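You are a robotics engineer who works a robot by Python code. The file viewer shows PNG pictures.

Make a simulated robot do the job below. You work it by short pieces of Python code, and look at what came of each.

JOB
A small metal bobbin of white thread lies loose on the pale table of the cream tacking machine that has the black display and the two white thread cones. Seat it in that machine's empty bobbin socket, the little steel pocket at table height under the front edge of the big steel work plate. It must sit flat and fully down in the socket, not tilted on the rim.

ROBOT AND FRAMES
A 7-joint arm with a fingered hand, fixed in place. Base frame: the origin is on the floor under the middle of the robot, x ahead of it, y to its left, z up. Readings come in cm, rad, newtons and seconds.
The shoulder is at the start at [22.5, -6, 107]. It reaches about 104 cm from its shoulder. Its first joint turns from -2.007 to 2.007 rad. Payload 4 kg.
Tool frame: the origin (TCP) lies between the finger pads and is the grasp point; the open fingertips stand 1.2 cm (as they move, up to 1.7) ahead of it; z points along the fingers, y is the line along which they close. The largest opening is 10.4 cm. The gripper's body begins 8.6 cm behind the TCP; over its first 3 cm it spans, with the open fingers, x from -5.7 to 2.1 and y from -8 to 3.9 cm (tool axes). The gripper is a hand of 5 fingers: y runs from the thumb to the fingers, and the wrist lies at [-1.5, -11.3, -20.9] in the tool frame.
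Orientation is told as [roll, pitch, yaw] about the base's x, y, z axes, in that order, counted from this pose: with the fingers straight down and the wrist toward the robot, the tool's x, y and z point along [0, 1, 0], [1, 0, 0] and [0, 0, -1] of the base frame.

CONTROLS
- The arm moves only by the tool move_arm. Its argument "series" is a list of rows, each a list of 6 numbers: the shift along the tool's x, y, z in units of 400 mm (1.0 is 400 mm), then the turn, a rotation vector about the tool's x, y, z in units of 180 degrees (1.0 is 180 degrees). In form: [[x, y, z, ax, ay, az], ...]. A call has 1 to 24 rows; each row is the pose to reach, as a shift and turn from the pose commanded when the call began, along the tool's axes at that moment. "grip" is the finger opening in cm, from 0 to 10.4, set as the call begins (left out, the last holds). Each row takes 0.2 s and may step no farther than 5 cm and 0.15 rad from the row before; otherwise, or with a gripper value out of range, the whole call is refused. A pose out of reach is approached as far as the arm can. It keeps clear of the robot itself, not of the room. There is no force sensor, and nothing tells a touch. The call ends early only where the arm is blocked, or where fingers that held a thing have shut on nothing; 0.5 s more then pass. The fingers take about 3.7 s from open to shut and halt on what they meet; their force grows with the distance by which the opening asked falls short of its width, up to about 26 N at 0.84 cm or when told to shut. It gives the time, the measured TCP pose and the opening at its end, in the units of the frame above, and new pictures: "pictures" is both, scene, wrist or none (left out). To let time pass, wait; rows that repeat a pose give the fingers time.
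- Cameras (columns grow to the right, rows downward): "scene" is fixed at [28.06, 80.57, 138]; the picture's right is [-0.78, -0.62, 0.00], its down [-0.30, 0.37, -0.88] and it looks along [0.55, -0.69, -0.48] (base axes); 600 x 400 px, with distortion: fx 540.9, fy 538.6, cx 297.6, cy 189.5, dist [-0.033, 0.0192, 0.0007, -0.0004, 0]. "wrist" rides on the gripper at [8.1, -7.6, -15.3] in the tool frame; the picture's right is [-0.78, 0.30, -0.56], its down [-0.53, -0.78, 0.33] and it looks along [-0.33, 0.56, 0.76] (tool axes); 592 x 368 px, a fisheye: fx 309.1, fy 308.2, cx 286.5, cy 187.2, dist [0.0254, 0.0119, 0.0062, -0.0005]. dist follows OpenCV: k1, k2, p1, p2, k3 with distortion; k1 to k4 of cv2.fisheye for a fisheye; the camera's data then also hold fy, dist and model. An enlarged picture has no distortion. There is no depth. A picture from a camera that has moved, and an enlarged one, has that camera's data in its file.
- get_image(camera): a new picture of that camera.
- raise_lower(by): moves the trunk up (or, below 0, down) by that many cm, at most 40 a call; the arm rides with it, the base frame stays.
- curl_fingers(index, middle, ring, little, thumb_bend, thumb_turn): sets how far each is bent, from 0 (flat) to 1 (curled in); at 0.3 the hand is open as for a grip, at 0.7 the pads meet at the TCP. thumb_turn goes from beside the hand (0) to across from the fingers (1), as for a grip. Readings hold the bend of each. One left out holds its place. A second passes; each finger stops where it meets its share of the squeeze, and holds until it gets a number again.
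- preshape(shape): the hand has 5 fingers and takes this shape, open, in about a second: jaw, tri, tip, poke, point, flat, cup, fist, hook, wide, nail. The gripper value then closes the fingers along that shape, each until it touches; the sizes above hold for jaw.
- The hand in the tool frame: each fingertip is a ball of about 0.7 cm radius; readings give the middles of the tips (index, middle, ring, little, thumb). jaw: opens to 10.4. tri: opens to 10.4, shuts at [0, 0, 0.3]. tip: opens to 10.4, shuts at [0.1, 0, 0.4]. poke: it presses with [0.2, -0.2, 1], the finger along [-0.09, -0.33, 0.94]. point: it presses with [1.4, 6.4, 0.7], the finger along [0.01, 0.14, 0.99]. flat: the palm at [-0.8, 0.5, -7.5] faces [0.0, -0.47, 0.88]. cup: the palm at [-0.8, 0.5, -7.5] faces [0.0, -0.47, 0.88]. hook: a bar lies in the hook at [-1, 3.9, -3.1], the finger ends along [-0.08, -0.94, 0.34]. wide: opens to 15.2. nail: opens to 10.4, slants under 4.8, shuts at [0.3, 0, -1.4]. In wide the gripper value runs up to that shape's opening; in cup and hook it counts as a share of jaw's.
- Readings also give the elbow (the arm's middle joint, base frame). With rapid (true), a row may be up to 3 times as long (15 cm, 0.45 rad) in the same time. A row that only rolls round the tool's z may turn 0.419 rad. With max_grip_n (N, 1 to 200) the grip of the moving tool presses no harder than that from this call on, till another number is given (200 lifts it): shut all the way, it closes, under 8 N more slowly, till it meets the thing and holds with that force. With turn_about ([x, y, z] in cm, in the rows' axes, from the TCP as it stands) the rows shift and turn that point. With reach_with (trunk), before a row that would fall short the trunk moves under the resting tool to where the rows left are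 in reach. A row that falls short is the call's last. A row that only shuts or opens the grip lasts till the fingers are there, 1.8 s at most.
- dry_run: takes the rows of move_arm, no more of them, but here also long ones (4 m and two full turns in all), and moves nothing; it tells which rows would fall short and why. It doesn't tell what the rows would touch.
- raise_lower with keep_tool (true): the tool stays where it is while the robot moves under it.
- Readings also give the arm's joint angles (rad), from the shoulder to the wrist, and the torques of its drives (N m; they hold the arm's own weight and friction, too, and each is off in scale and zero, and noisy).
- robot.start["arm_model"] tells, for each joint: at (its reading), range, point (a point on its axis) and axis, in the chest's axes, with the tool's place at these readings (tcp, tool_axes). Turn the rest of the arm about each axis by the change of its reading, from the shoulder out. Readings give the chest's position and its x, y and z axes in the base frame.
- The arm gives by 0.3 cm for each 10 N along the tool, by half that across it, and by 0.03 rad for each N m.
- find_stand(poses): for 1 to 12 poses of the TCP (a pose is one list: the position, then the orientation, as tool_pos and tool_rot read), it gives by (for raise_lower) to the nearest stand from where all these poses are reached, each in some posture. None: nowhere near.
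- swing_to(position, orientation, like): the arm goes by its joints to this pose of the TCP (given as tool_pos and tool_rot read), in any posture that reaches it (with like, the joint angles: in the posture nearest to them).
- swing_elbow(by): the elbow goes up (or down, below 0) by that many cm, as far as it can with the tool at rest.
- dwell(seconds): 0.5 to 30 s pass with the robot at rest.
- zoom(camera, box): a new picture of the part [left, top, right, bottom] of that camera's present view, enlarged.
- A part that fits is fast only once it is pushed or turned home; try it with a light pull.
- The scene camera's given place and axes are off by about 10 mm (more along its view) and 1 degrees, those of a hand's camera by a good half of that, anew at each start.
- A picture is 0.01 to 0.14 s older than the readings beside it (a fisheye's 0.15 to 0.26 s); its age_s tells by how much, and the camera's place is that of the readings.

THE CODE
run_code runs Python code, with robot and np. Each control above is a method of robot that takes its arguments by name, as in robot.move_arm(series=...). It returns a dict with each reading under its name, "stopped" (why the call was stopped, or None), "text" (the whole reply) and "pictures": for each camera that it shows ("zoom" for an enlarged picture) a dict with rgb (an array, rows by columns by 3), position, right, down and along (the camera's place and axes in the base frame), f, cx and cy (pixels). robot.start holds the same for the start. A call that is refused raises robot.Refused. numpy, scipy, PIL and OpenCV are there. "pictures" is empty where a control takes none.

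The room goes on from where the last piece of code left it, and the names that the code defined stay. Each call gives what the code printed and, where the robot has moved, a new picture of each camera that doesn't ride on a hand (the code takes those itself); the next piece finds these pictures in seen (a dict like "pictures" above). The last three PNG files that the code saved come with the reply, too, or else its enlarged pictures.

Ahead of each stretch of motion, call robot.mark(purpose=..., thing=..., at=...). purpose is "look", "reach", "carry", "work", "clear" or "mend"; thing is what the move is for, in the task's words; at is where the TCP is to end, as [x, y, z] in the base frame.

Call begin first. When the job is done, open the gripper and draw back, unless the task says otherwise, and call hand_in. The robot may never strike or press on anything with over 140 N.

Request:
begin()

```text
The code runs in /workdir/runs/start0.
time: 0.0
tool_pos: [51.25, 53.12, 110.09]
tool_rot: [0.0, 0.0, 0.002]
finger_gap: 10.36
shape: jaw
bend: [0.3, 0.3, 0.3, 0.3, 0.3, 0.97]
fingertips: [[0.59, 5.85, 0.29], [-1.05, 5.89, 0.38], [-2.77, 5.92, -0.1], [-4.34, 5.72, -1.93], [0.03, -5.89, 0.16]]
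joint angles: [-1.349, 0.503, -0.103, 1.475, -0.66, 1.054, 1.566]
joint torques: [0.29, -25.98, -1.15, -8.34, -0.56, -0.01, 0.35]
elbow: [27.93, 16.93, 142.18]
trunk travel left (down, up): [-60.5, 30.5]
chest position: [22.64, 0.04, 106.96]
chest axes: [[1.0, -0.0002, -0.0007], [0.0002, 1.0, -0.0007], [0.0007, 0.0007, 1.0]]
at 0 s; pictures: scene
```

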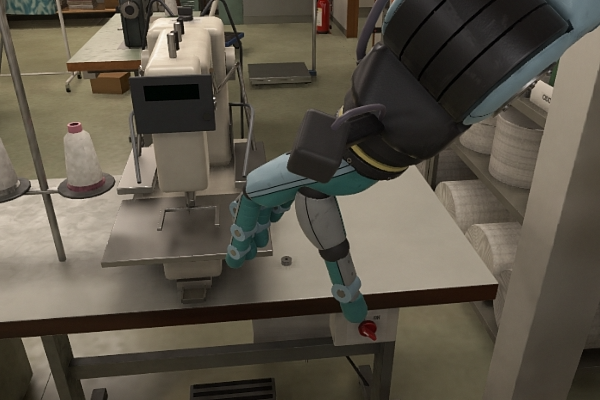

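```python
from PIL import Image
print(robot.start.keys())
print(robot.start['arm_model'])
def save(p,name,scale=1):
    im=Image.fromarray(np.asarray(p['rgb']).astype(np.uint8))
    if scale!=1: im=im.resize((im.width*scale,im.height*scale),Image.LANCZOS)
    im.save(name)
def meta(p): return {k:v for k,v in p.items() if k!='rgb'}
z1=robot.zoom(camera='scene',box=[150,240,250,315])
print(z1['text']); print(meta(z1['pictures']['zoom']), z1['pictures']['zoom']['rgb'].shape)
z2=robot.zoom(camera='scene',box=[250,235,325,285])
w=robot.get_image(camera='wrist')
print(meta(w['pictures']['wrist']))
save(z1['pictures']['zoom'],'z1.png');save(z2['pictures']['zoom'],'z2.png');save(w['pictures']['wrist'],'w.png',2)
```

```text
dict_keys(['stopped', 'text', 'time', 'tool_pos', 'tool_rot', 'finger_gap', 'shape', 'bend', 'fingertips', 'joint angles', 'joint torques', 'elbow', 'trunk travel left (down, up)', 'chest position', 'chest axes', 'pictures', 'arm_model'])
{'at': [-1.34827, 0.50248, -0.10245, 1.47445, -0.65956, 1.05348, 1.56608], 'range': [[-1.95477, 1.95477], [-0.31416, 2.70526], [-2.56563, 2.56563], [0.03491, 2.56563], [-2.86234, 2.86234], [-2.00713, 2.00713], [-3.00197, 3.00197]], 'point': [[-0.07, -6.07, -9.95], [-0.07, -6.08, 0.05], [1.27, -0.11, 11.2], [5.58, 17.13, 35.31], [9.51, 29.14, 34.28], [17.22, 51.36, 24.26], [21.43, 51.37, 18.67]], 'axis': [[0.0007, 0.0007, -1.0], [-0.9753, 0.2207, -0.0005], [0.1057, 0.4691, 0.8768], [-0.9504, 0.307, -0.0497], [0.3013, 0.8693, -0.3917], [-0.7982, 0.0053, -0.6023], [0.6023, 0.0004, -0.7983]], 'slides': [False, False, False, False, False, False, False], 'tcp': [28.58, 52.88, 3.34], 'tool_axes': [[0.0001, 1.0, 0.0006], [1.0, -0.0001, 0.0006], [0.0006, 0.0006, -1.0]]}
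5.23 times; it has an f, cx and cy of its own
{'position': array([ 28.06,  80.57, 138.  ]), 'right': array([-0.7822, -0.6231,  0.    ]), 'down': array([-0.2973,  0.3732, -0.8788]), 'along': array([ 0.5476, -0.6874, -0.4771]), 'f': 2827.3, 'cx': 811.2, 'cy': -265.2, 'age_s': 0.117} (396, 600, 3)
{'position': array([ 43.71,  61.08, 125.53]), 'right': array([ 0.2964, -0.7758,  0.557 ]), 'down': array([-0.7778, -0.5345, -0.3306]), 'along': array([ 0.5543, -0.3352, -0.7619]), 'f': 309.1, 'cx': 286.5, 'cy': 187.2, 'fy': 308.2, 'dist': array([ 0.0254,  0.0119,  0.0062, -0.0005]), 'model': 'fisheye', 'age_s': 0.202}
at 0 s; pictures: z1.png, z2.png, w.png
```

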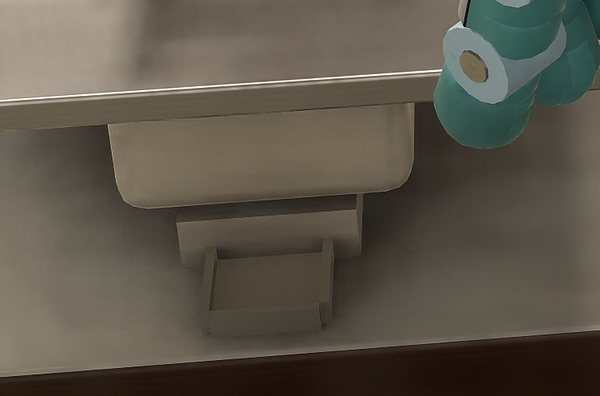

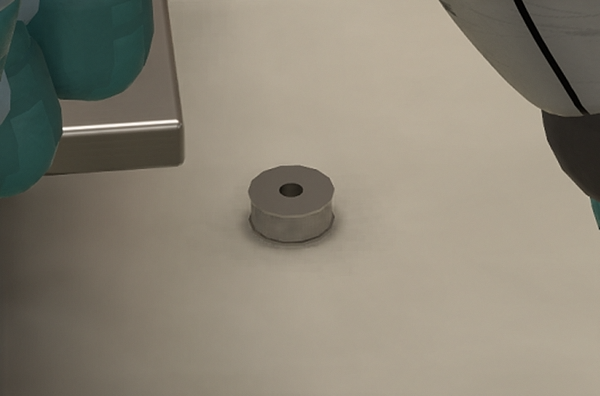

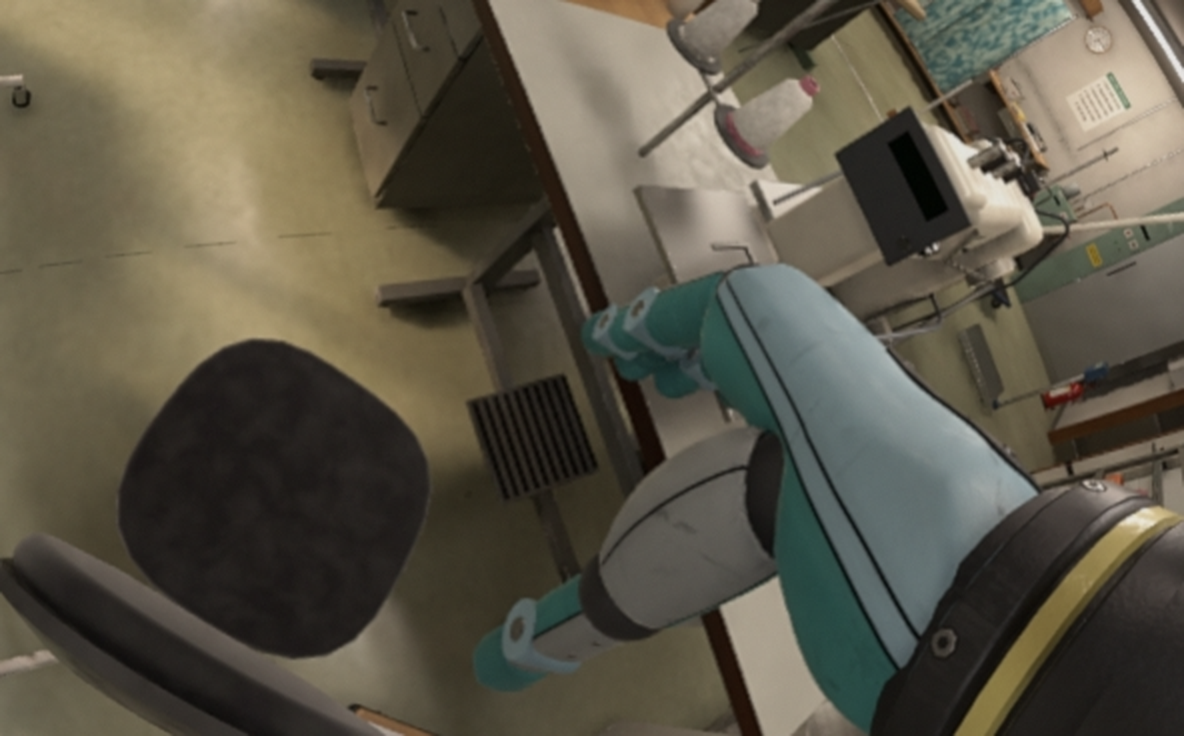

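```python
import cv2
from scipy.spatial.transform import Rotation as Rot
def ray(p,u,v):
    f=p['f'];fy=p.get('fy',f)
    K=np.array([[f,0,p['cx']],[0,fy,p['cy']],[0,0,1.]])
    pt=np.array([[[u,v]]],float)
    if p.get('model')=='fisheye': x,y=cv2.fisheye.undistortPoints(pt,K,np.array(p['dist'],float))[0,0]
    elif 'dist' in p: x,y=cv2.undistortPoints(pt,K,np.array(p['dist'],float))[0,0]
    else: x,y=(u-p['cx'])/f,(v-p['cy'])/fy
    d=x*np.array(p['right'])+y*np.array(p['down'])+np.array(p['along'])
    return np.array(p['position'],float),d/np.linalg.norm(d)
def proj(p,X):
    X=np.atleast_2d(np.array(X,float))-p['position']
    C=np.stack([X@p['right'],X@p['down'],X@p['along']],1)
    f=p['f'];fy=p.get('fy',f)
    K=np.array([[f,0,p['cx']],[0,fy,p['cy']],[0,0,1.]])
    if p.get('model')=='fisheye': return cv2.fisheye.projectPoints(C[None],np.zeros(3),np.zeros(3),K,np.array(p['dist'],float))[0].reshape(-1,2)
    return cv2.projectPoints(C,np.zeros(3),np.zeros(3),K,np.array(p.get('dist',np.zeros(5)),float))[0].reshape(-1,2)
def onz(p,u,v,z):
    o,d=ray(p,u,v); return o+d*(z-o[2])/d[2]
def tri(*rs):
    A=np.zeros((3,3));b=np.zeros(3)
    for o,d in rs:
        M=np.eye(3)-np.outer(d,d);A+=M;b+=M@o
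    X=np.linalg.solve(A,b)
    return X,[np.linalg.norm(np.cross(X-o,d)) for o,d in rs]
def Z(cam,box): return robot.zoom(camera=cam,box=box)['pictures']['zoom']
np.set_printoptions(precision=3,suppress=True)
S0=robot.start['pictures']['scene'];W0=w['pictures']['wrist']
Zs=z1['pictures']['zoom'];Zb=z2['pictures']['zoom']
print(meta(S0))
a=Z('scene',[40,170,190,280]); b=Z('wrist',[290,50,410,150]); c=Z('scene',[90,180,300,320])
save(a,'a.png',2);save(b,'b.png',2);save(c,'c.png',2)
```

```text
{'position': array([ 28.06,  80.57, 138.  ]), 'right': array([-0.782, -0.623,  0.   ]), 'down': array([-0.297,  0.373, -0.879]), 'along': array([ 0.548, -0.687, -0.477]), 'f': 540.9, 'cx': 297.6, 'cy': 189.5, 'fy': 538.6, 'dist': array([-0.033,  0.019,  0.001, -0.   ,  0.   ]), 'model': 'radial', 'age_s': 0.117}
at 0 s; pictures: a.png, b.png, c.png
```

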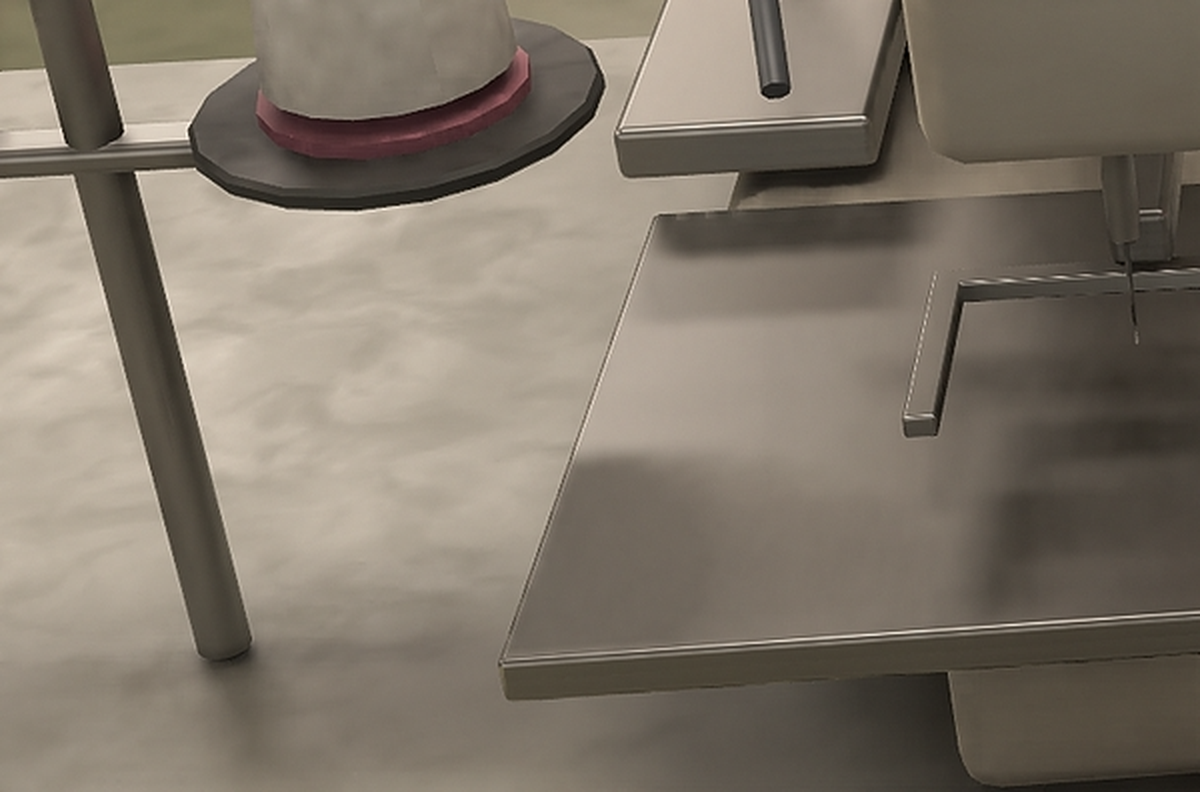

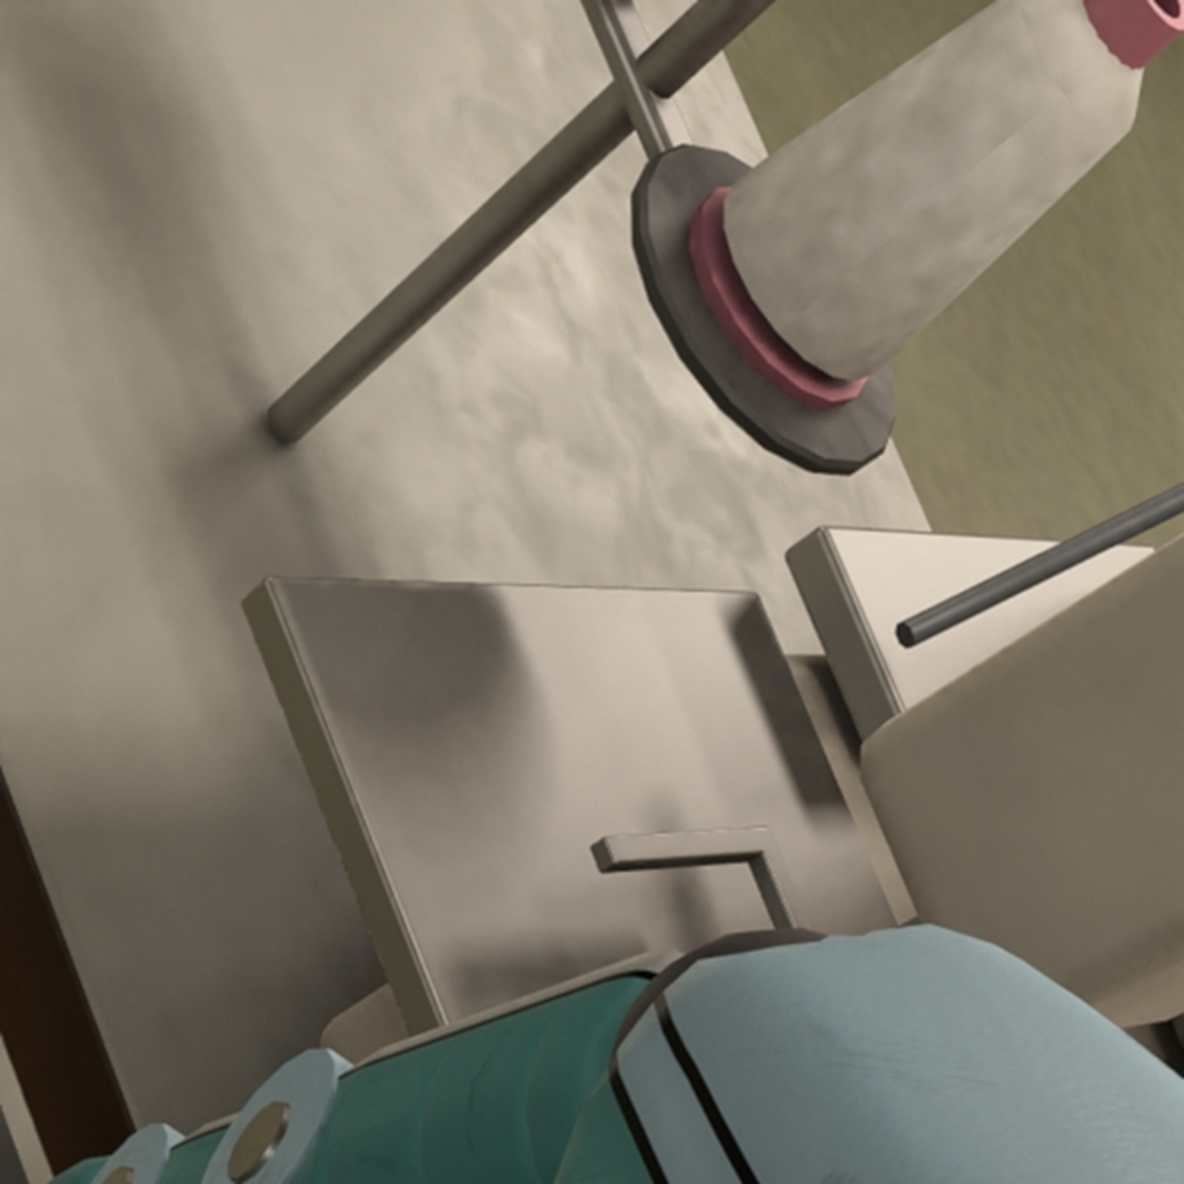

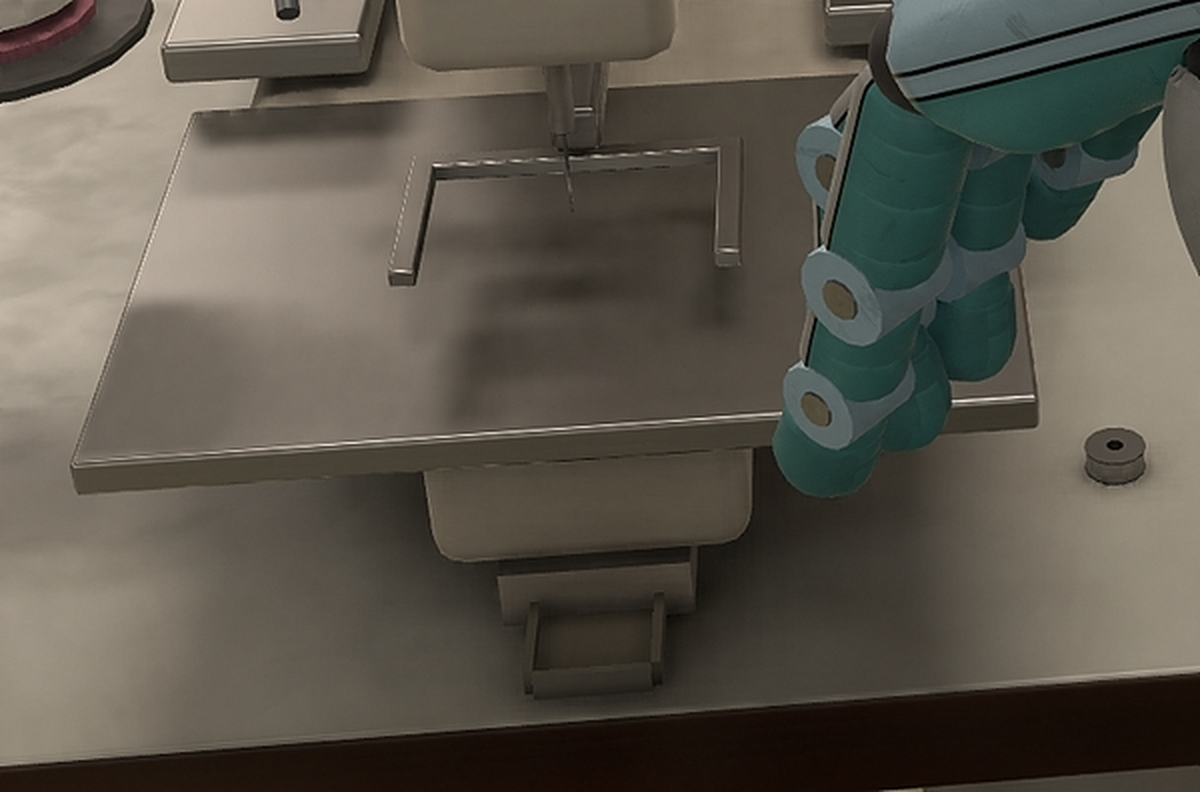

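```python
def r2(p,u,v,s=2): return ray(p,(u+.5)/s-.5,(v+.5)/s-.5)
pairs={'plateFL':((501,660),(270,578)),'plateBL':((656,216),(757,593)),'rod':((224,645),(285,424)),'foot':((919,416),(609,850)),'shelf':((617,130),(824,528)),'pin':((775,90),(905,634))}
for k,(p,q) in pairs.items(): print(k,tri(r2(a,*p),r2(b,*q)))
for z in (74,76,78,80):
    print(z,'bob',onz(Zb,291,222,z),'sock',onz(Zs,265,333,z),'edge',onz(S0,0,322,z),onz(S0,497,284,z))
```

```text
plateFL (array([97.533, 44.754, 86.442]), [np.float64(0.4906139568697501), np.float64(0.49061395686975195)])
plateBL (array([109.086,  31.871,  88.189]), [np.float64(0.4550449525530037), np.float64(0.45504495255301747)])
rod (array([117.01 ,  42.262,  76.886]), [np.float64(0.6795475358580841), np.float64(0.6795475358581061)])
foot (array([92.764, 36.052, 90.43 ]), [np.float64(0.38707383311274973), np.float64(0.38707383311274246)])
shelf (array([110.794,  31.511,  89.986]), [np.float64(0.40458715366710984), np.float64(0.40458715366707837)])
pin (array([105.072,  30.311,  92.508]), [np.float64(0.3565273233728246), np.float64(0.35652732337283993)])
74 bob [84.137 13.756 74.   ] sock [89.432 33.459 74.   ] edge [111.672  57.63   74.   ] [48.854 -5.768 74.   ]
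76 bob [82.385 15.844 76.   ] sock [87.514 34.932 76.   ] edge [109.059  58.347  76.   ] [48.204 -3.07  76.   ]
78 bob [80.632 17.932 78.   ] sock [85.596 36.404 78.   ] edge [106.447  59.064  78.   ] [47.555 -0.372 78.   ]
80 bob [78.88  20.019 80.   ] sock [83.678 37.876 80.   ] edge [103.834  59.781  80.   ] [46.905  2.326 80.   ]
at 0 s; pictures: none, as the robot has not moved
```

```python
def enh(p,name,scale=2,lo=None,hi=None,crop=None):
    im=np.asarray(p['rgb']).astype(np.float32)
    if crop: im=im[crop[1]:crop[3],crop[0]:crop[2]]
    lo=np.percentile(im,1) if lo is None else lo; hi=np.percentile(im,99) if hi is None else hi
    im=np.clip((im-lo)/(hi-lo),0,1)*255
    im=Image.fromarray(im.astype(np.uint8)); im.resize((im.width*scale,im.height*scale),Image.BICUBIC).save(name)
Zs2=Z('scene',[165,270,225,310]); enh(Zs2,'a.png')
Zb2=Z('scene',[260,243,305,273]); enh(Zb2,'b.png')
Zh0=Z('scene',[205,190,400,330]); enh(Zh0,'c.png')
print(meta(Zs2),meta(Zb2))
```

```text
{'position': array([ 28.06,  80.57, 138.  ]), 'right': array([-0.782, -0.623,  0.   ]), 'down': array([-0.297,  0.373, -0.879]), 'along': array([ 0.548, -0.687, -0.477]), 'f': 5297.3, 'cx': 1307.1, 'cy': -792.5, 'age_s': 0.117} {'position': array([ 28.06,  80.57, 138.  ]), 'right': array([-0.782, -0.623,  0.   ]), 'down': array([-0.297,  0.373, -0.879]), 'along': array([ 0.548, -0.687, -0.477]), 'f': 7088.4, 'cx': 497.8, 'cy': -704.3, 'age_s': 0.117}
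at 0 s; pictures: a.png, b.png, c.png
```

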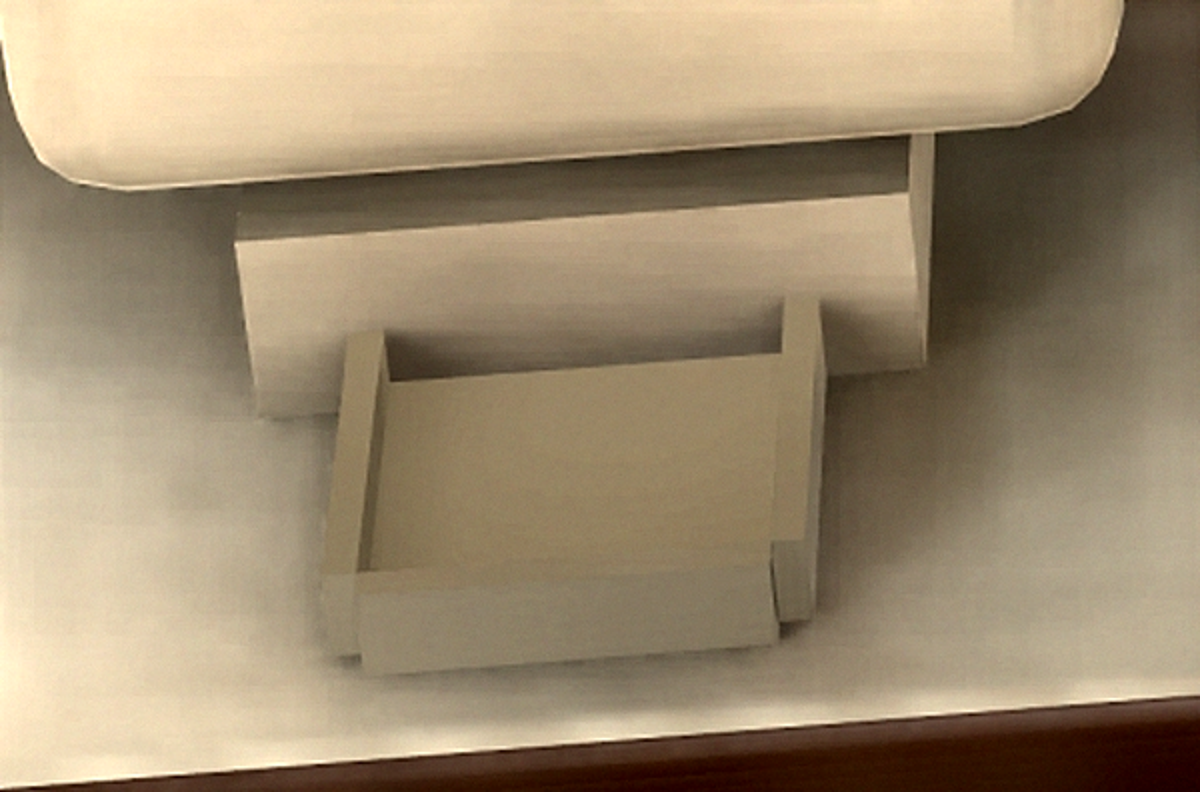

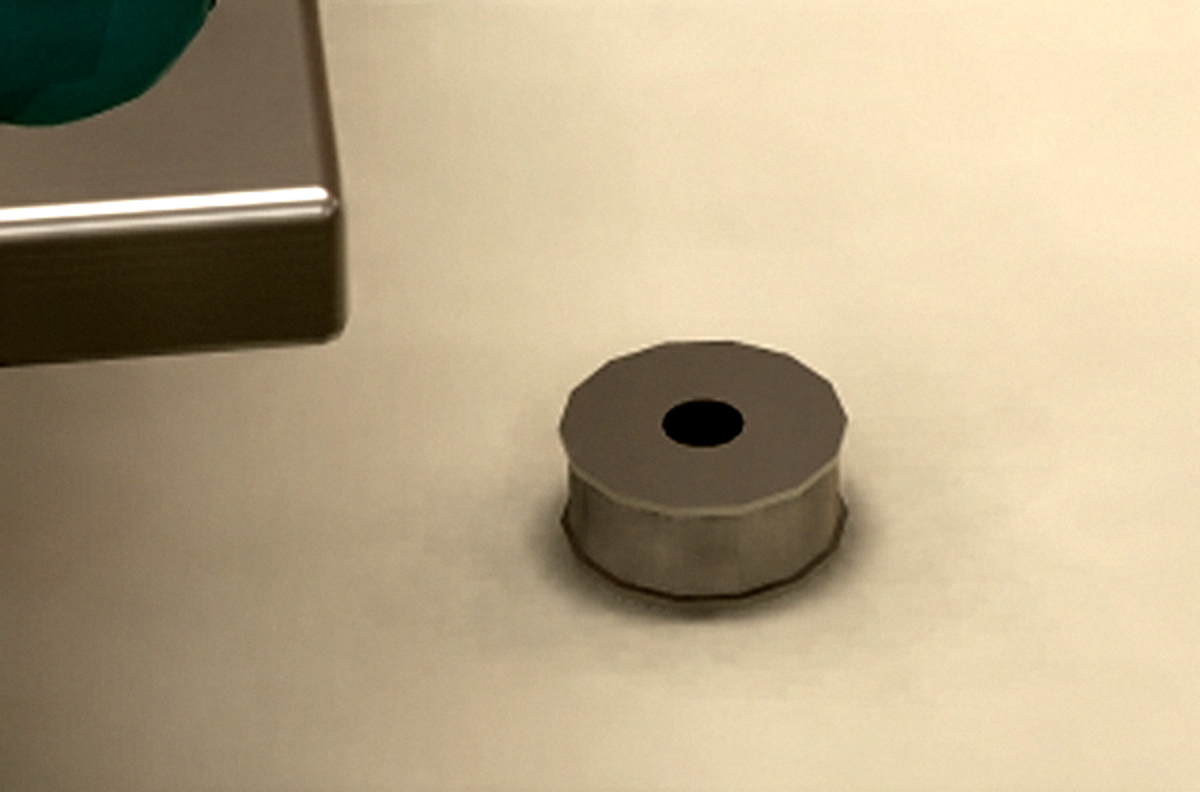

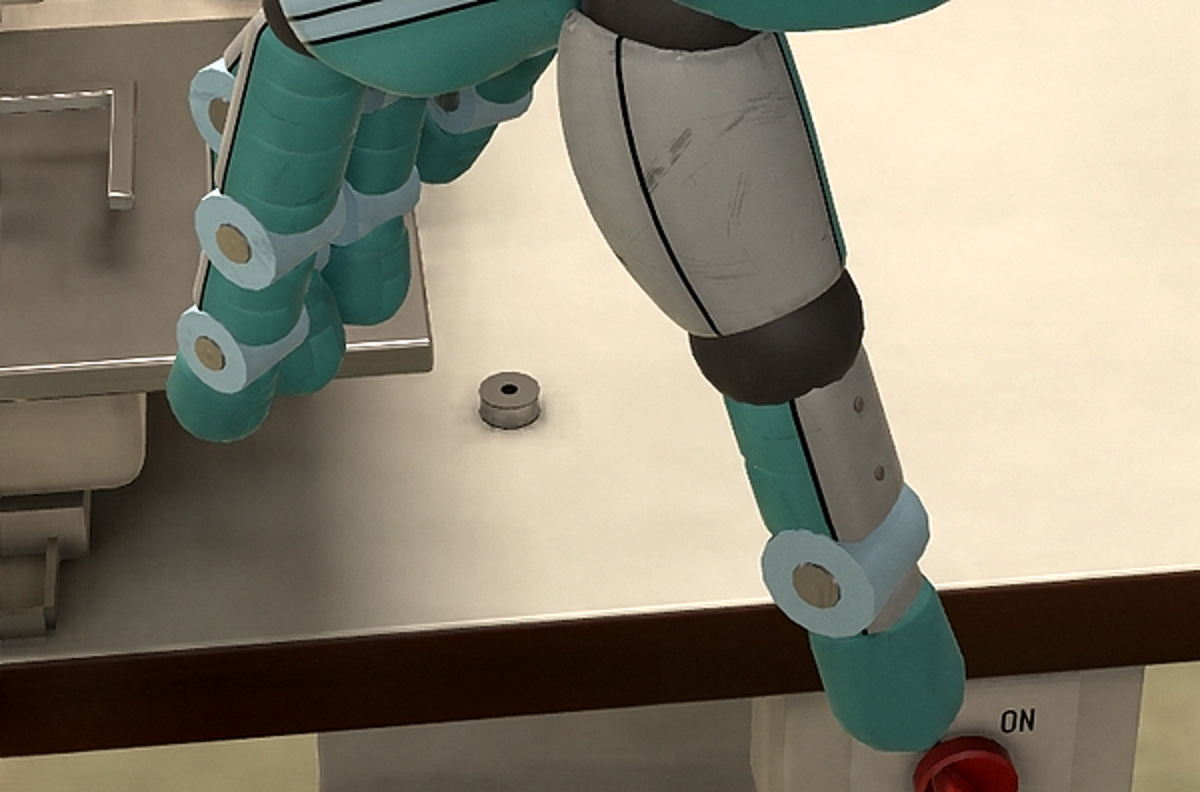

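```python
R0=np.array([[0,1,0],[1,0,0],[0,0,-1.]]).T
def Rof(rpy): return Rot.from_euler('xyz',rpy).as_matrix()@R0
def rpyof(R): return Rot.from_matrix(R@R0.T).as_euler('xyz')
def z2_(p,u,v,z,s=2):
    o,d=r2(p,u,v,s); return o+d*(z-o[2])/d[2]
zt=76
e1=z2_(c,0,765,zt);e2=z2_(c,1199,671,zt)
U=(e1-e2)/np.linalg.norm(e1-e2);N=np.array([-U[1],U[0],0]);print(U,np.degrees(np.arctan2(U[1],U[0])))
def m(X): return np.array([X@U,X@N,X[2]])
print('edge',m(e1))
for k,q in {'frontwall bl':(365,675),'frontwall br':(779,644),'side l':(330,657),'side r':(811,619),'block l':(258,417),'block r':(924,367)}.items(): print(k,m(z2_(Zs2,*q,zt)))
def onn(p,u,v,n,s=2):
    o,d=r2(p,u,v,s); return o+d*(n-o@N)/(d@N)
nf=m(z2_(Zs2,779,644,zt))[1]; nb=m(z2_(Zs2,924,367,zt))[1]
print('front top',m(onn(Zs2,770,560,nf)),m(onn(Zs2,358,592,nf)))
for q in [(390,381),(781,352),(384,331),(785,298),(235,241),(908,193)]: print(q,m(onn(Zs2,*q,nb)))
for z in (82,83,84,85,86,87,88):
    A=m(z2_(a,501,660,z));B=m(z2_(Zb2,338,200,z));print(z,A,B,(A+B)/2, m(z2_(a,656,216,z)))
print('bob',m(z2_(Zb2,560,428,zt+.9)),m(z2_(Zb2,848,420,zt+.9)),m(z2_(Zb2,703,423,zt+.9)),m(z2_(Zb2,703,606,zt)))
st=robot.start
Rt=Rof(st['tool_rot']);tips=np.array(st['tool_pos'])+np.array(st['fingertips'])@Rt.T
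print(proj(Zh0,tips)*2)
```

```text
[0.703 0.711 0.   ] 45.35026567540507
edge [103.823 -36.618  76.   ]
frontwall bl [ 88.116 -37.681  76.   ]
frontwall br [ 84.509 -37.666  76.   ]
side l [ 88.439 -37.96   76.   ]
side r [ 84.238 -37.971  76.   ]
block l [ 89.319 -41.383  76.   ]
block r [ 83.316 -41.383  76.   ]
front top [ 84.51  -37.666  76.949] [ 88.081 -37.666  76.945]
(390, 381) [ 88.106 -41.383  76.298]
(781, 352) [ 84.587 -41.383  76.295]
(384, 331) [ 88.103 -41.383  76.871]
(785, 298) [ 84.501 -41.383  76.908]
(235, 241) [ 89.313 -41.383  78.01 ]
(908, 193) [ 83.309 -41.383  77.994]
82 [102.044 -43.474  82.   ] [ 72.021 -43.383  82.   ] [ 87.032 -43.428  82.   ] [101.903 -65.557  82.   ]
83 [101.597 -42.043  83.   ] [ 72.111 -41.954  83.   ] [ 86.854 -41.998  83.   ] [101.459 -63.732  83.   ]
84 [101.151 -40.612  84.   ] [ 72.2   -40.524  84.   ] [ 86.676 -40.568  84.   ] [101.015 -61.907  84.   ]
85 [100.704 -39.181  85.   ] [ 72.29  -39.095  85.   ] [ 86.497 -39.138  85.   ] [100.571 -60.081  85.   ]
86 [100.258 -37.75   86.   ] [ 72.38  -37.666  86.   ] [ 86.319 -37.708  86.   ] [100.127 -58.256  86.   ]
87 [ 99.811 -36.319  87.   ] [ 72.469 -36.236  87.   ] [ 86.14  -36.278  87.   ] [ 99.683 -56.431  87.   ]
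88 [ 99.365 -34.888  88.   ] [ 72.559 -34.807  88.   ] [ 85.962 -34.847  88.   ] [ 99.239 -54.605  88.   ]
bob [ 70.181 -47.604  76.9  ] [ 68.085 -47.453  76.9  ] [ 69.139 -47.542  76.9  ] [ 69.249 -46.542  76.   ]
[[191.782 386.377]
 [262.281 343.061]
 [331.845 271.082]
 [401.012 140.995]
 [831.222 673.105]]
at 0 s; pictures: none, as the robot has not moved
```

```python
b2=Z('wrist',[290,110,360,180]); enh(b2,'a.png')
b3=Z('wrist',[400,40,520,160]); enh(b3,'b.png')
a3=Z('scene',[100,40,280,200]); enh(a3,'c.png')
```

```text
at 0 s; pictures: a.png, b.png, c.png
```

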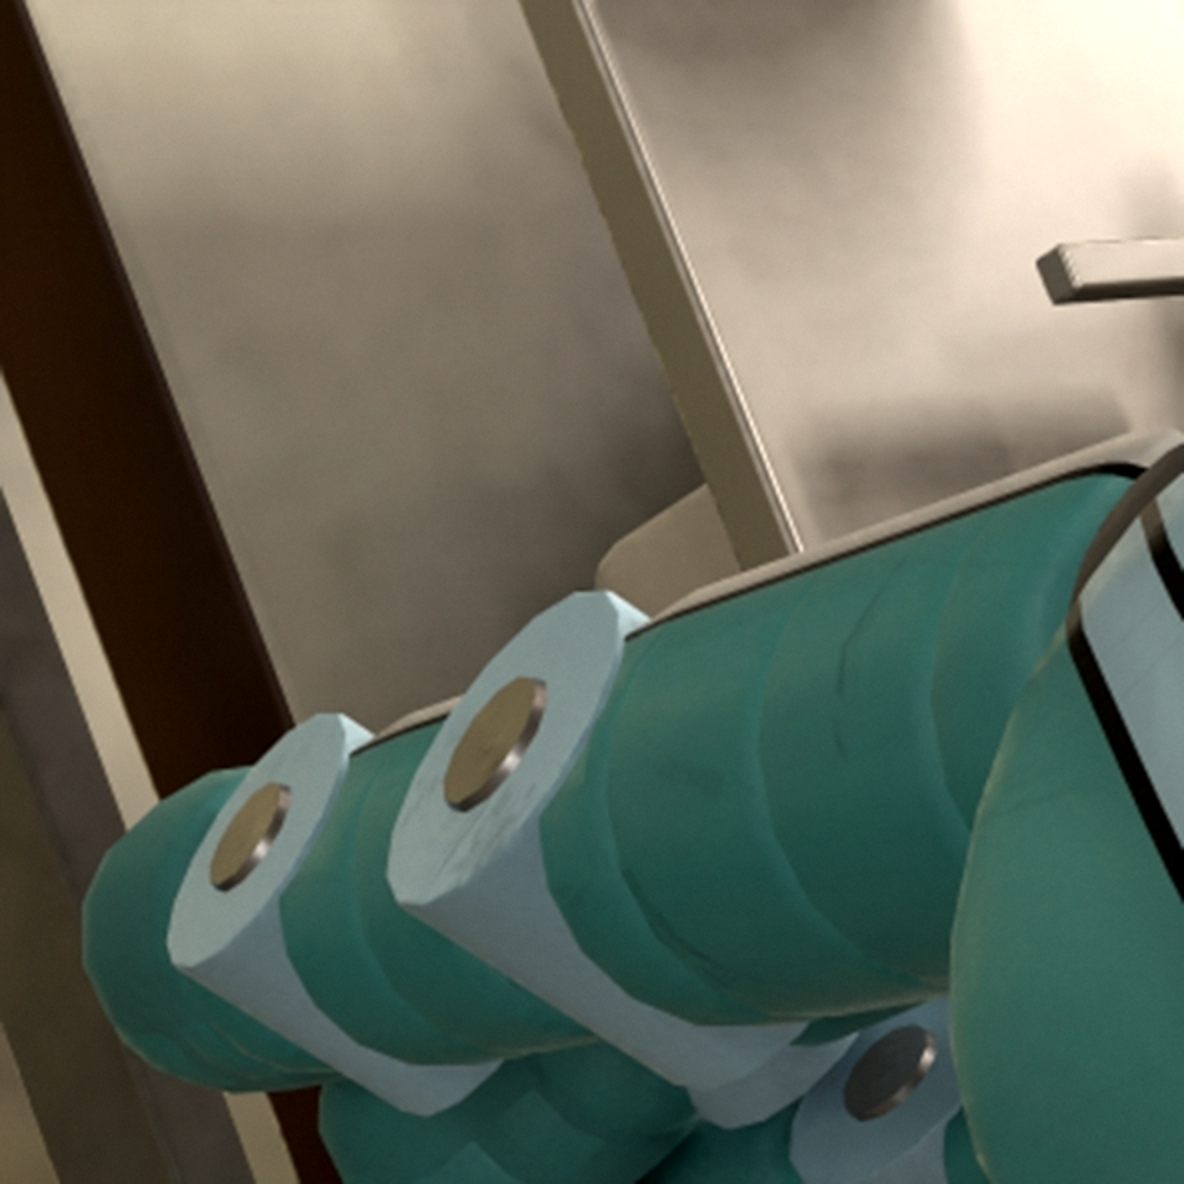

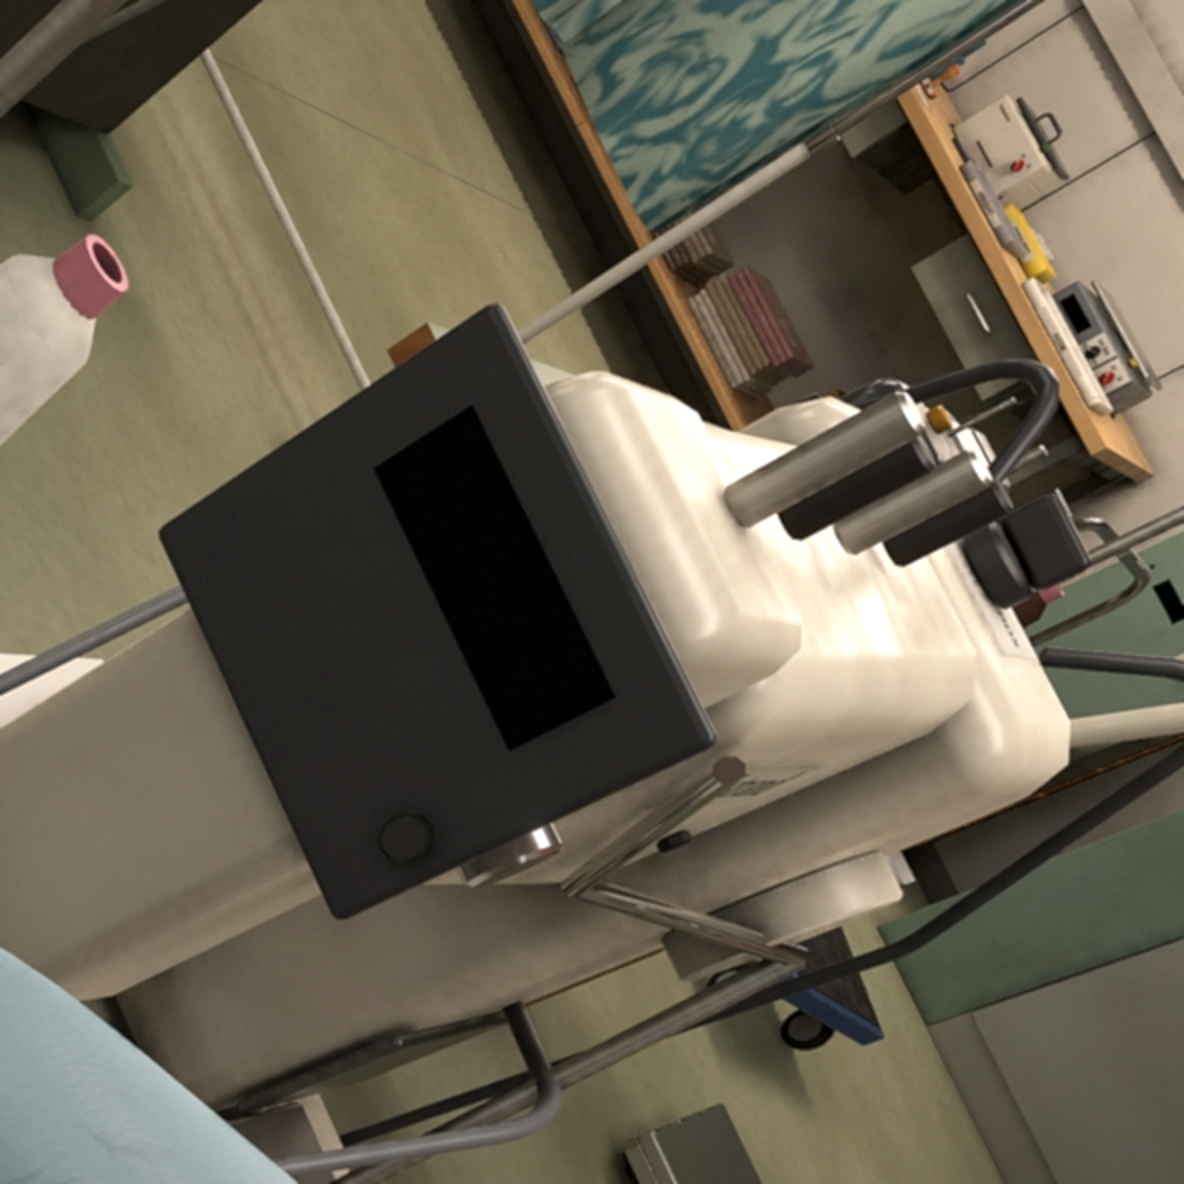

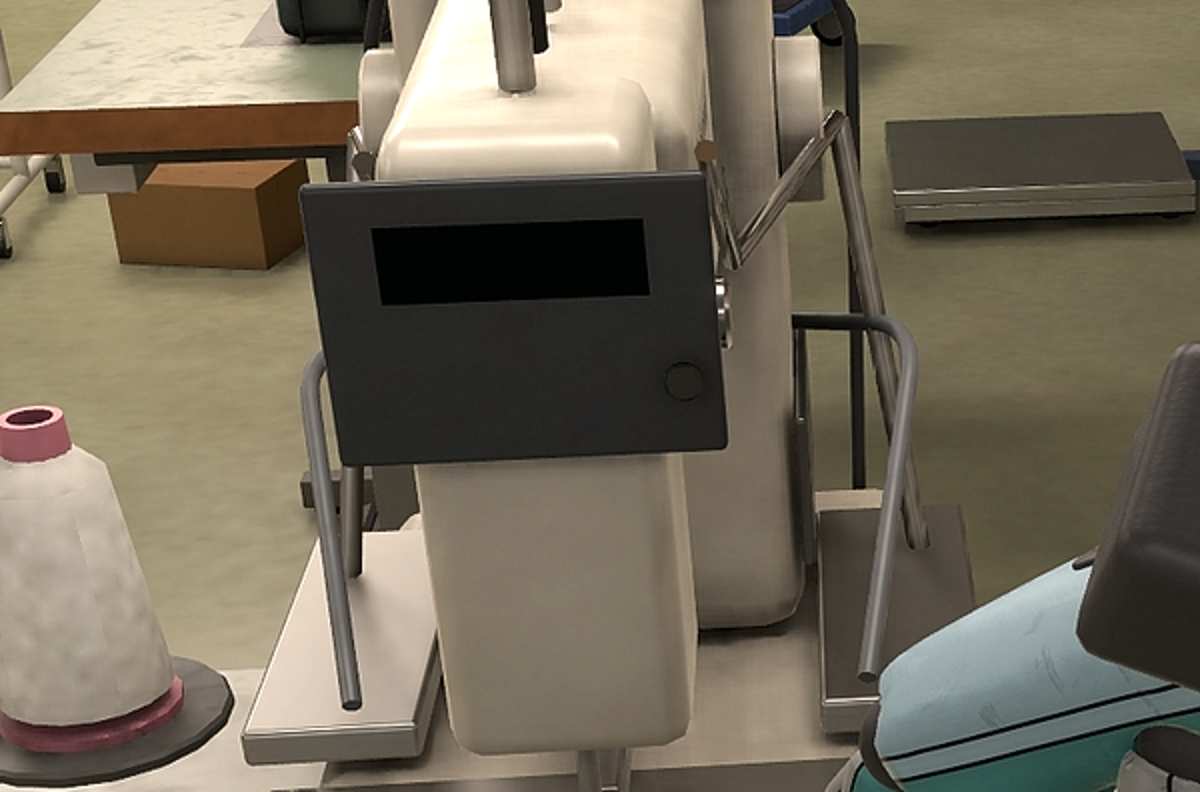

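```python
from scipy.optimize import least_squares
def pose(r): return np.array(r['tool_pos'],float),Rof(r['tool_rot'])
P0=pose(robot.start)
OBS=[]  # (pic, toolpose, cam, u, v, frame, (a,b,c), sigma_rad)
INIT={}
def add(p,T,cam,uv,pt,frame='m',sig=4e-4,s=2):
    OBS.append((r2(p,uv[0],uv[1],s),T,cam,frame,pt,sig))
def corr(r,T,cam,V):
    o,d=r
    if cam=='s': return o+V['sp'],V['sR']@d
    R=T[1]; return o+R@V['wp'],R@V['wR']@R.T@d
def val(e,V):
    if isinstance(e,str): return -V[e[1:]] if e[0]=='-' else V[e]
    return e
def unpack(x,names):
    V=dict(zip(names,x[16:]))
    V['sp']=x[0:3];V['sR']=Rot.from_rotvec(x[3:6]).as_matrix();V['wp']=x[6:9];V['wR']=Rot.from_rotvec(x[9:12]).as_matrix()
    V['O']=x[12:15];V['M']=Rot.from_euler('z',x[15]).as_matrix();V['x']=x
    return V
def solve(verbose=True):
    names=list(INIT)
    def res(x):
        V=unpack(x,names);out=[x[0:3]/0.8,x[3:6]/0.012,x[6:9]/0.4,x[9:12]/0.007,(x[16:]-np.array([INIT[k] for k in names]))/30]
        for r,T,cam,fr,pt,sig in OBS:
            o,d=corr(r,T,cam,V);q=np.array([val(e,V) for e in pt],float)
            X=V['O']+V['M']@q if fr=='m' else T[0]+T[1]@q
            v=(X-o);v/=np.linalg.norm(v);out.append(np.cross(v,d)/sig)
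        return np.concatenate(out)
    x0=np.r_[np.zeros(12),88.9,33.5,76,np.radians(45.3),[INIT[k] for k in names]]
    s=least_squares(res,x0,x_scale='jac',loss='soft_l1',f_scale=2.)
    sd=np.sqrt(np.diag(np.linalg.inv(s.jac.T@s.jac)))
    V=unpack(s.x,names)
    if verbose:
        print('scene',s.x[:3],np.degrees(s.x[3:6]),'wrist',s.x[6:9],np.degrees(s.x[9:12]),sd[6:9])
        print('O',s.x[12:15],sd[12:15],'yaw',np.degrees(s.x[15]))
        print({k:(round(float(V[k]),2),round(float(e),2)) for k,e in zip(names,sd[16:])})
        print('res',np.round(np.linalg.norm(s.fun[12+len(names):].reshape(-1,3),axis=1),1))
    return V
def free(n,v):
    for k,e in zip('xyz',v): INIT.setdefault(n+k,e)
    return (n+'x',n+'y',n+'z')
INIT.update(pw=14,pn=2,ph=10,pb=-18,sw=1.8,sf=2,bw=3,bh=2,rim=.9,en=3,e1=17,e2=-14,e3=15,e4=5,dw=6,dn=-3,d0=30,d1=33,bu=-17,bn=-8,bz=.9,pu=9)
add(a,P0,'s',(501,660),('pw','pn','ph'));add(b,P0,'w',(270,578),('pw','pn','ph'))
add(a,P0,'s',(656,216),('pw','pb','ph'));add(b,P0,'w',(757,593),('pw','pb','ph'))
add(a,P0,'s',(506,699),('pw','pn','pu'));add(b,P0,'w',(243,601),('pw','pn','pu'))
add(Zb2,P0,'s',(336,200),('-pw','pn','ph'))
for k,v in (('rod',(26,-14,0)),('foot',(5,-3,13)),('shelf',(14,-18,12)),('pin',(9,-14,15))):
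    q=free(k,v)
    if k=='rod': q=(q[0],q[1],0)
    add(a,P0,'s',pairs[k][0],q,sig=8e-4 if k=='rod' else 4e-4);add(b,P0,'w',pairs[k][1],q,sig=12e-4 if k=='rod' else 5e-4)
add(Zs2,P0,'s',(365,675),('sw','sf',0));add(Zs2,P0,'s',(779,644),('-sw','sf',0))
add(Zs2,P0,'s',(258,417),('bw',-1.7,0));add(Zs2,P0,'s',(924,367),('-bw',-1.7,0))
add(Zs2,P0,'s',(235,241),('bw',-1.7,'bh'));add(Zs2,P0,'s',(908,193),('-bw',-1.7,'bh'))
add(Zs2,P0,'s',(384,331),('sw',-1.7,'rim'));add(Zs2,P0,'s',(785,298),('-sw',-1.7,'rim'))
add(c,P0,'s',(0,765),('e1','en',0));add(c,P0,'s',(1199,671),('e2','en',0))
add(b2,P0,'w',(24,0),('e3','en',0));add(b2,P0,'w',(295,722),('e4','en',0))
for ps,pw_,q in [((372,229),(473,406),('dw','dn','d1')),((643,219),(614,696),('-dw','dn','d1')),((382,305),(374,468),('dw','dn','d0')),((649,294),(510,750),('-dw','dn','d0'))]:
    add(a3,P0,'s',ps,q);add(b3,P0,'w',pw_,q)
q=free('cone',(20,-14,25));add(a3,P0,'s',(30,415),q);add(b3,P0,'w',(106,263),q)
q=free('rodend',(-6,-5,33));add(a3,P0,'s',(706,151),q);add(b3,P0,'w',(729,771),q)
add(Zb2,P0,'s',(703,423),('bu','bn','bz'))
q=free('dip0',(1.5,6,-1));add(Zh0,P0,'s',(209,352),q,'t');add(b2,P0,'w',(246,836),q,'t',1e-3)
q=free('pip0',(1.6,6,-3));add(Zh0,P0,'s',(232,243),q,'t');add(b2,P0,'w',(490,743),q,'t',1e-3)
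ft=robot.start['fingertips']
add(Zh0,P0,'s',(220,392),ft[0],'t',3e-3);add(Zh0,P0,'s',(896,688),ft[4],'t',4e-3);add(Zh0,P0,'s',(364,279),ft[2],'t',3e-3)
add(b2,P0,'w',(240,932),ft[0],'t',8e-3);add(W0,P0,'w',(508,657),ft[4],'t',12e-3)
q=free('bed',(5,0,4));add(a,P0,'s',(968,776),q,sig=8e-4);add(b2,P0,'w',(600,565),q,sig=12e-4)
V=solve()
```

```text
scene [ 0.919 -0.355 -0.937] [-0.199 -0.386  0.034] wrist [ 0.311 -0.242 -0.412] [ 0.629 -0.304  0.024] [0.185 0.167 0.216]
O [90.29  32.954 75.612] [1.104 0.801 1.051] yaw 45.160980411059754
{'pw': (13.97, 0.3), 'pn': (2.02, 0.23), 'ph': (9.97, 0.26), 'pb': (-18.85, 0.43), 'sw': (1.8, 0.04), 'sf': (2.04, 0.1), 'bw': (3.01, 0.07), 'bh': (1.99, 0.06), 'rim': (0.88, 0.05), 'en': (3.13, 0.13), 'e1': (17.51, 0.37), 'e2': (-18.69, 0.4), 'e3': (16.9, 0.37), 'e4': (3.64, 0.1), 'dw': (3.98, 0.09), 'dn': (-2.02, 0.44), 'd0': (35.46, 0.79), 'd1': (37.81, 0.83), 'bu': (-17.16, 2.17), 'bn': (-7.97, 24.35), 'bz': (0.87, 17.4), 'pu': (8.93, 0.25), 'rodx': (26.21, 0.57), 'rody': (-14.16, 0.32), 'rodz': (-0.0, 30.0), 'footx': (4.8, 0.15), 'footy': (-2.83, 0.49), 'footz': (12.76, 0.43), 'shelfx': (14.97, 0.39), 'shelfy': (-20.36, 0.81), 'shelfz': (11.89, 0.44), 'pinx': (10.06, 0.28), 'piny': (-17.87, 0.79), 'pinz': (14.11, 0.46), 'conex': (18.54, 0.43), 'coney': (-13.79, 0.55), 'conez': (28.04, 0.64), 'rodendx': (-5.58, 0.13), 'rodendy': (-12.19, 0.8), 'rodendz': (37.04, 0.84), 'dip0x': (1.39, 0.26), 'dip0y': (5.22, 0.32), 'dip0z': (-1.16, 0.32), 'pip0x': (1.59, 0.26), 'pip0y': (4.37, 0.32), 'pip0z': (-3.51, 0.29), 'bedx': (4.83, 0.23), 'bedy': (-2.59, 0.88), 'bedz': (2.36, 0.7)}
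res [0.9 0.6 0.5 0.5 1.1 0.4 0.8 0.4 0.4 0.7 0.7 0.1 0.1 0.3 0.2 0.3 0.4 0.2
 0.3 0.1 0.1 0.4 0.4 0.  0.7 0.1 0.3 0.1 1.2 0.8 1.1 0.6 0.6 0.3 0.3 1.3
 1.  0.5 0.4 0.  0.1 0.1 0.2 0.2 0.2 0.9 0.5 0.5 0.9 0.2 0.3]
at 0 s; pictures: none, as the robot has not moved
```

```python
def W(q): return V['O']+V['M']@np.array(q,float)
def Mc(X): return V['M'].T@(np.array(X,float)-V['O'])
def Rg(yaw,th,roll=0):
    # yaw of tool y (deg), lean th about tool y (positive: body leans toward tool +x), roll raises +y
    R=Rof([0,0,np.radians(yaw)])
    return R@Rot.from_euler('x',-roll,degrees=True).as_matrix()@Rot.from_euler('y',-th,degrees=True).as_matrix()
print(Rg(45,70), Rg(45,70,10))
for yaw,th in [(45,70),(45,60),(25,70),(65,70),(-135,-45),(-110,-45),(-90,-50)]:
    R=Rg(yaw,th)
    ps=[list(W(q))+list(rpyof(R)) for q in [(-17.2,-8,1),(0,0,1.7)]]
    r=robot.find_stand(poses=[[float(v) for v in p] for p in ps])
    print(yaw,th,r['text'])
```

```text
[[-0.242  0.707  0.664]
 [ 0.242  0.707 -0.664]
 [-0.94   0.    -0.342]] [[-0.126  0.696  0.706]
 [ 0.357  0.696 -0.622]
 [-0.925  0.174 -0.337]]
45 70 by: -10.0
45 60 by: -10.0
25 70 by: -20.0
65 70 by: 0.0
-135 -45 by: None
-110 -45 by: None
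-90 -50 by: -20.0
at 0 s; pictures: scene
```

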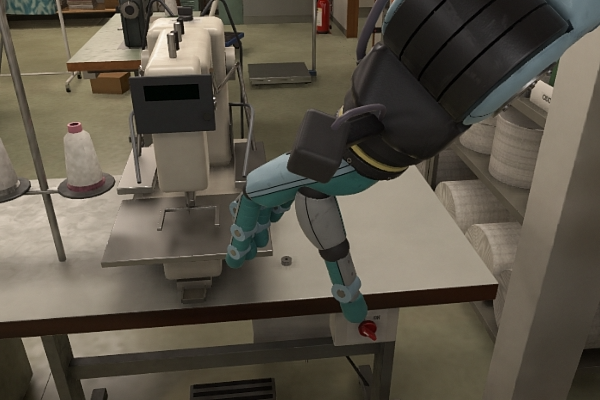

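```python
AM=robot.start['arm_model']
q0=np.array(AM['at']);AP=np.array(AM['point']);AX=np.array(AM['axis']);QR=np.array(AM['range'])
def fk(q,cp,cA=np.eye(3)):
    R=np.eye(3);t=np.zeros(3);pts=[]
    for i in range(7):
        pts.append(R@AP[i]+t)
        Ri=Rot.from_rotvec(AX[i]/np.linalg.norm(AX[i])*(q[i]-q0[i])).as_matrix()
        t=t+R@(AP[i]-Ri@AP[i]);R=R@Ri
    p=R@np.array(AM['tcp'])+t
    return cp+cA@p,cA@R@np.array(AM['tool_axes']).T,cp+np.array(pts)@cA.T
def ik(p,R,cp,qs,w=0.02):
    def f(q):
        P,Q,_=fk(q,cp);return np.r_[P-p,Rot.from_matrix(Q@R.T).as_rotvec()*30,(q-qs)*w]
    s=least_squares(f,np.clip(qs,QR[:,0]+1e-3,QR[:,1]-1e-3),bounds=(QR[:,0],QR[:,1]));return s.x,np.linalg.norm(s.fun[:6])
cp=np.array(robot.start['chest position'])
print(fk(q0,cp)[2])
for dz in (0,-10,-15,-20,-30):
    for q_ in [(-17.2,-8,1),(0,0,1.7)]:
        q,e=ik(W(q_),Rg(45,68),cp+[0,0,dz],q0)
        pts=fk(q,cp+[0,0,dz])[2]
        print(dz,q,round(e,2),'elbow',Mc(pts[3]),'wr',Mc(pts[5]))
for z in (45,50,55): print('seat',z,Mc(z2_(W0,272,497,z)),Mc(z2_(W0,425,480,z)))
for z in (75,85,95): print('back',z,Mc(z2_(W0,20,550,z)),Mc(z2_(W0,200,700,z)),Mc(z2_(W0,400,735,z)))
print('tcp',Mc(P0[0]),'base',Mc([0,0,0]),'chest',Mc(cp),'corner',Mc(onz(S0,497,284,76)))
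```

```text
[[ 22.57  -6.03  97.01]
 [ 22.57  -6.04 107.01]
 [ 23.91  -0.07 118.16]
 [ 28.22  17.17 142.27]
 [ 32.15  29.18 141.24]
 [ 39.86  51.4  131.22]
 [ 44.07  51.41 125.63]]
0 [-0.832  1.132 -0.292  1.928 -2.374  1.01   1.937] 0.0 elbow [-35.389  21.134  45.965] wr [-28.493  10.873  10.236]
0 [-1.05   1.313 -0.473  1.36  -1.793  0.661  1.464] 0.0 elbow [-34.463  29.619  38.815] wr [-11.295  18.87   10.939]
-10 [-0.807  0.892 -0.271  2.03  -2.374  0.951  1.798] 0.0 elbow [-39.985  20.137  45.044] wr [-28.493  10.872  10.237]
-10 [-1.047  1.11  -0.455  1.463 -1.789  0.646  1.34 ] 0.0 elbow [-36.704  28.961  37.053] wr [-11.296  18.869  10.939]
-15 [-0.805  0.777 -0.27   2.058 -2.352  0.902  1.713] 0.0 elbow [-42.944  19.993  43.963] wr [-28.493  10.871  10.238]
-15 [-1.05   1.02  -0.458  1.488 -1.752  0.63   1.248] 0.0 elbow [-38.254  28.659  35.572] wr [-11.296  18.869  10.939]
-20 [-0.811  0.667 -0.279  2.07  -2.314  0.842  1.616] 0.0 elbow [-46.166  20.099  42.362] wr [-28.494  10.871  10.238]
-20 [-1.054  0.936 -0.464  1.498 -1.695  0.614  1.136] 0.0 elbow [-39.967  28.321  33.699] wr [-11.297  18.868  10.939]
-30 [-0.861  0.472 -0.339  2.045 -2.176  0.705  1.371] 0.0 elbow [-52.755  20.852  37.464] wr [-28.495  10.869  10.239]
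-30 [-1.046  0.785 -0.452  1.469 -1.536  0.606  0.853] 0.0 elbow [-43.541  27.112  28.879] wr [-11.299  18.866  10.939]
seat 45 [ -3.342  39.485 -30.612] [ -6.602  18.21  -30.612]
seat 50 [ -3.936  40.315 -25.612] [ -6.993  20.362 -25.612]
seat 55 [ -4.529  41.146 -20.612] [ -7.385  22.513 -20.612]
back 75 [-6.136 64.636 -0.612] [-20.111  54.865  -0.612] [-28.504  41.215  -0.612]
back 85 [-7.475 62.306  9.388] [-18.684  54.468   9.388] [-25.416  43.52    9.388]
back 95 [-8.814 59.976 19.388] [-17.257  54.072  19.388] [-22.328  45.825  19.388]
tcp [-13.229  41.903  34.478] base [-87.033  40.788 -75.612] chest [-71.04   24.762  31.348] corner [-55.22    4.442   0.388]
at 0 s; pictures: none, as the robot has not moved
```

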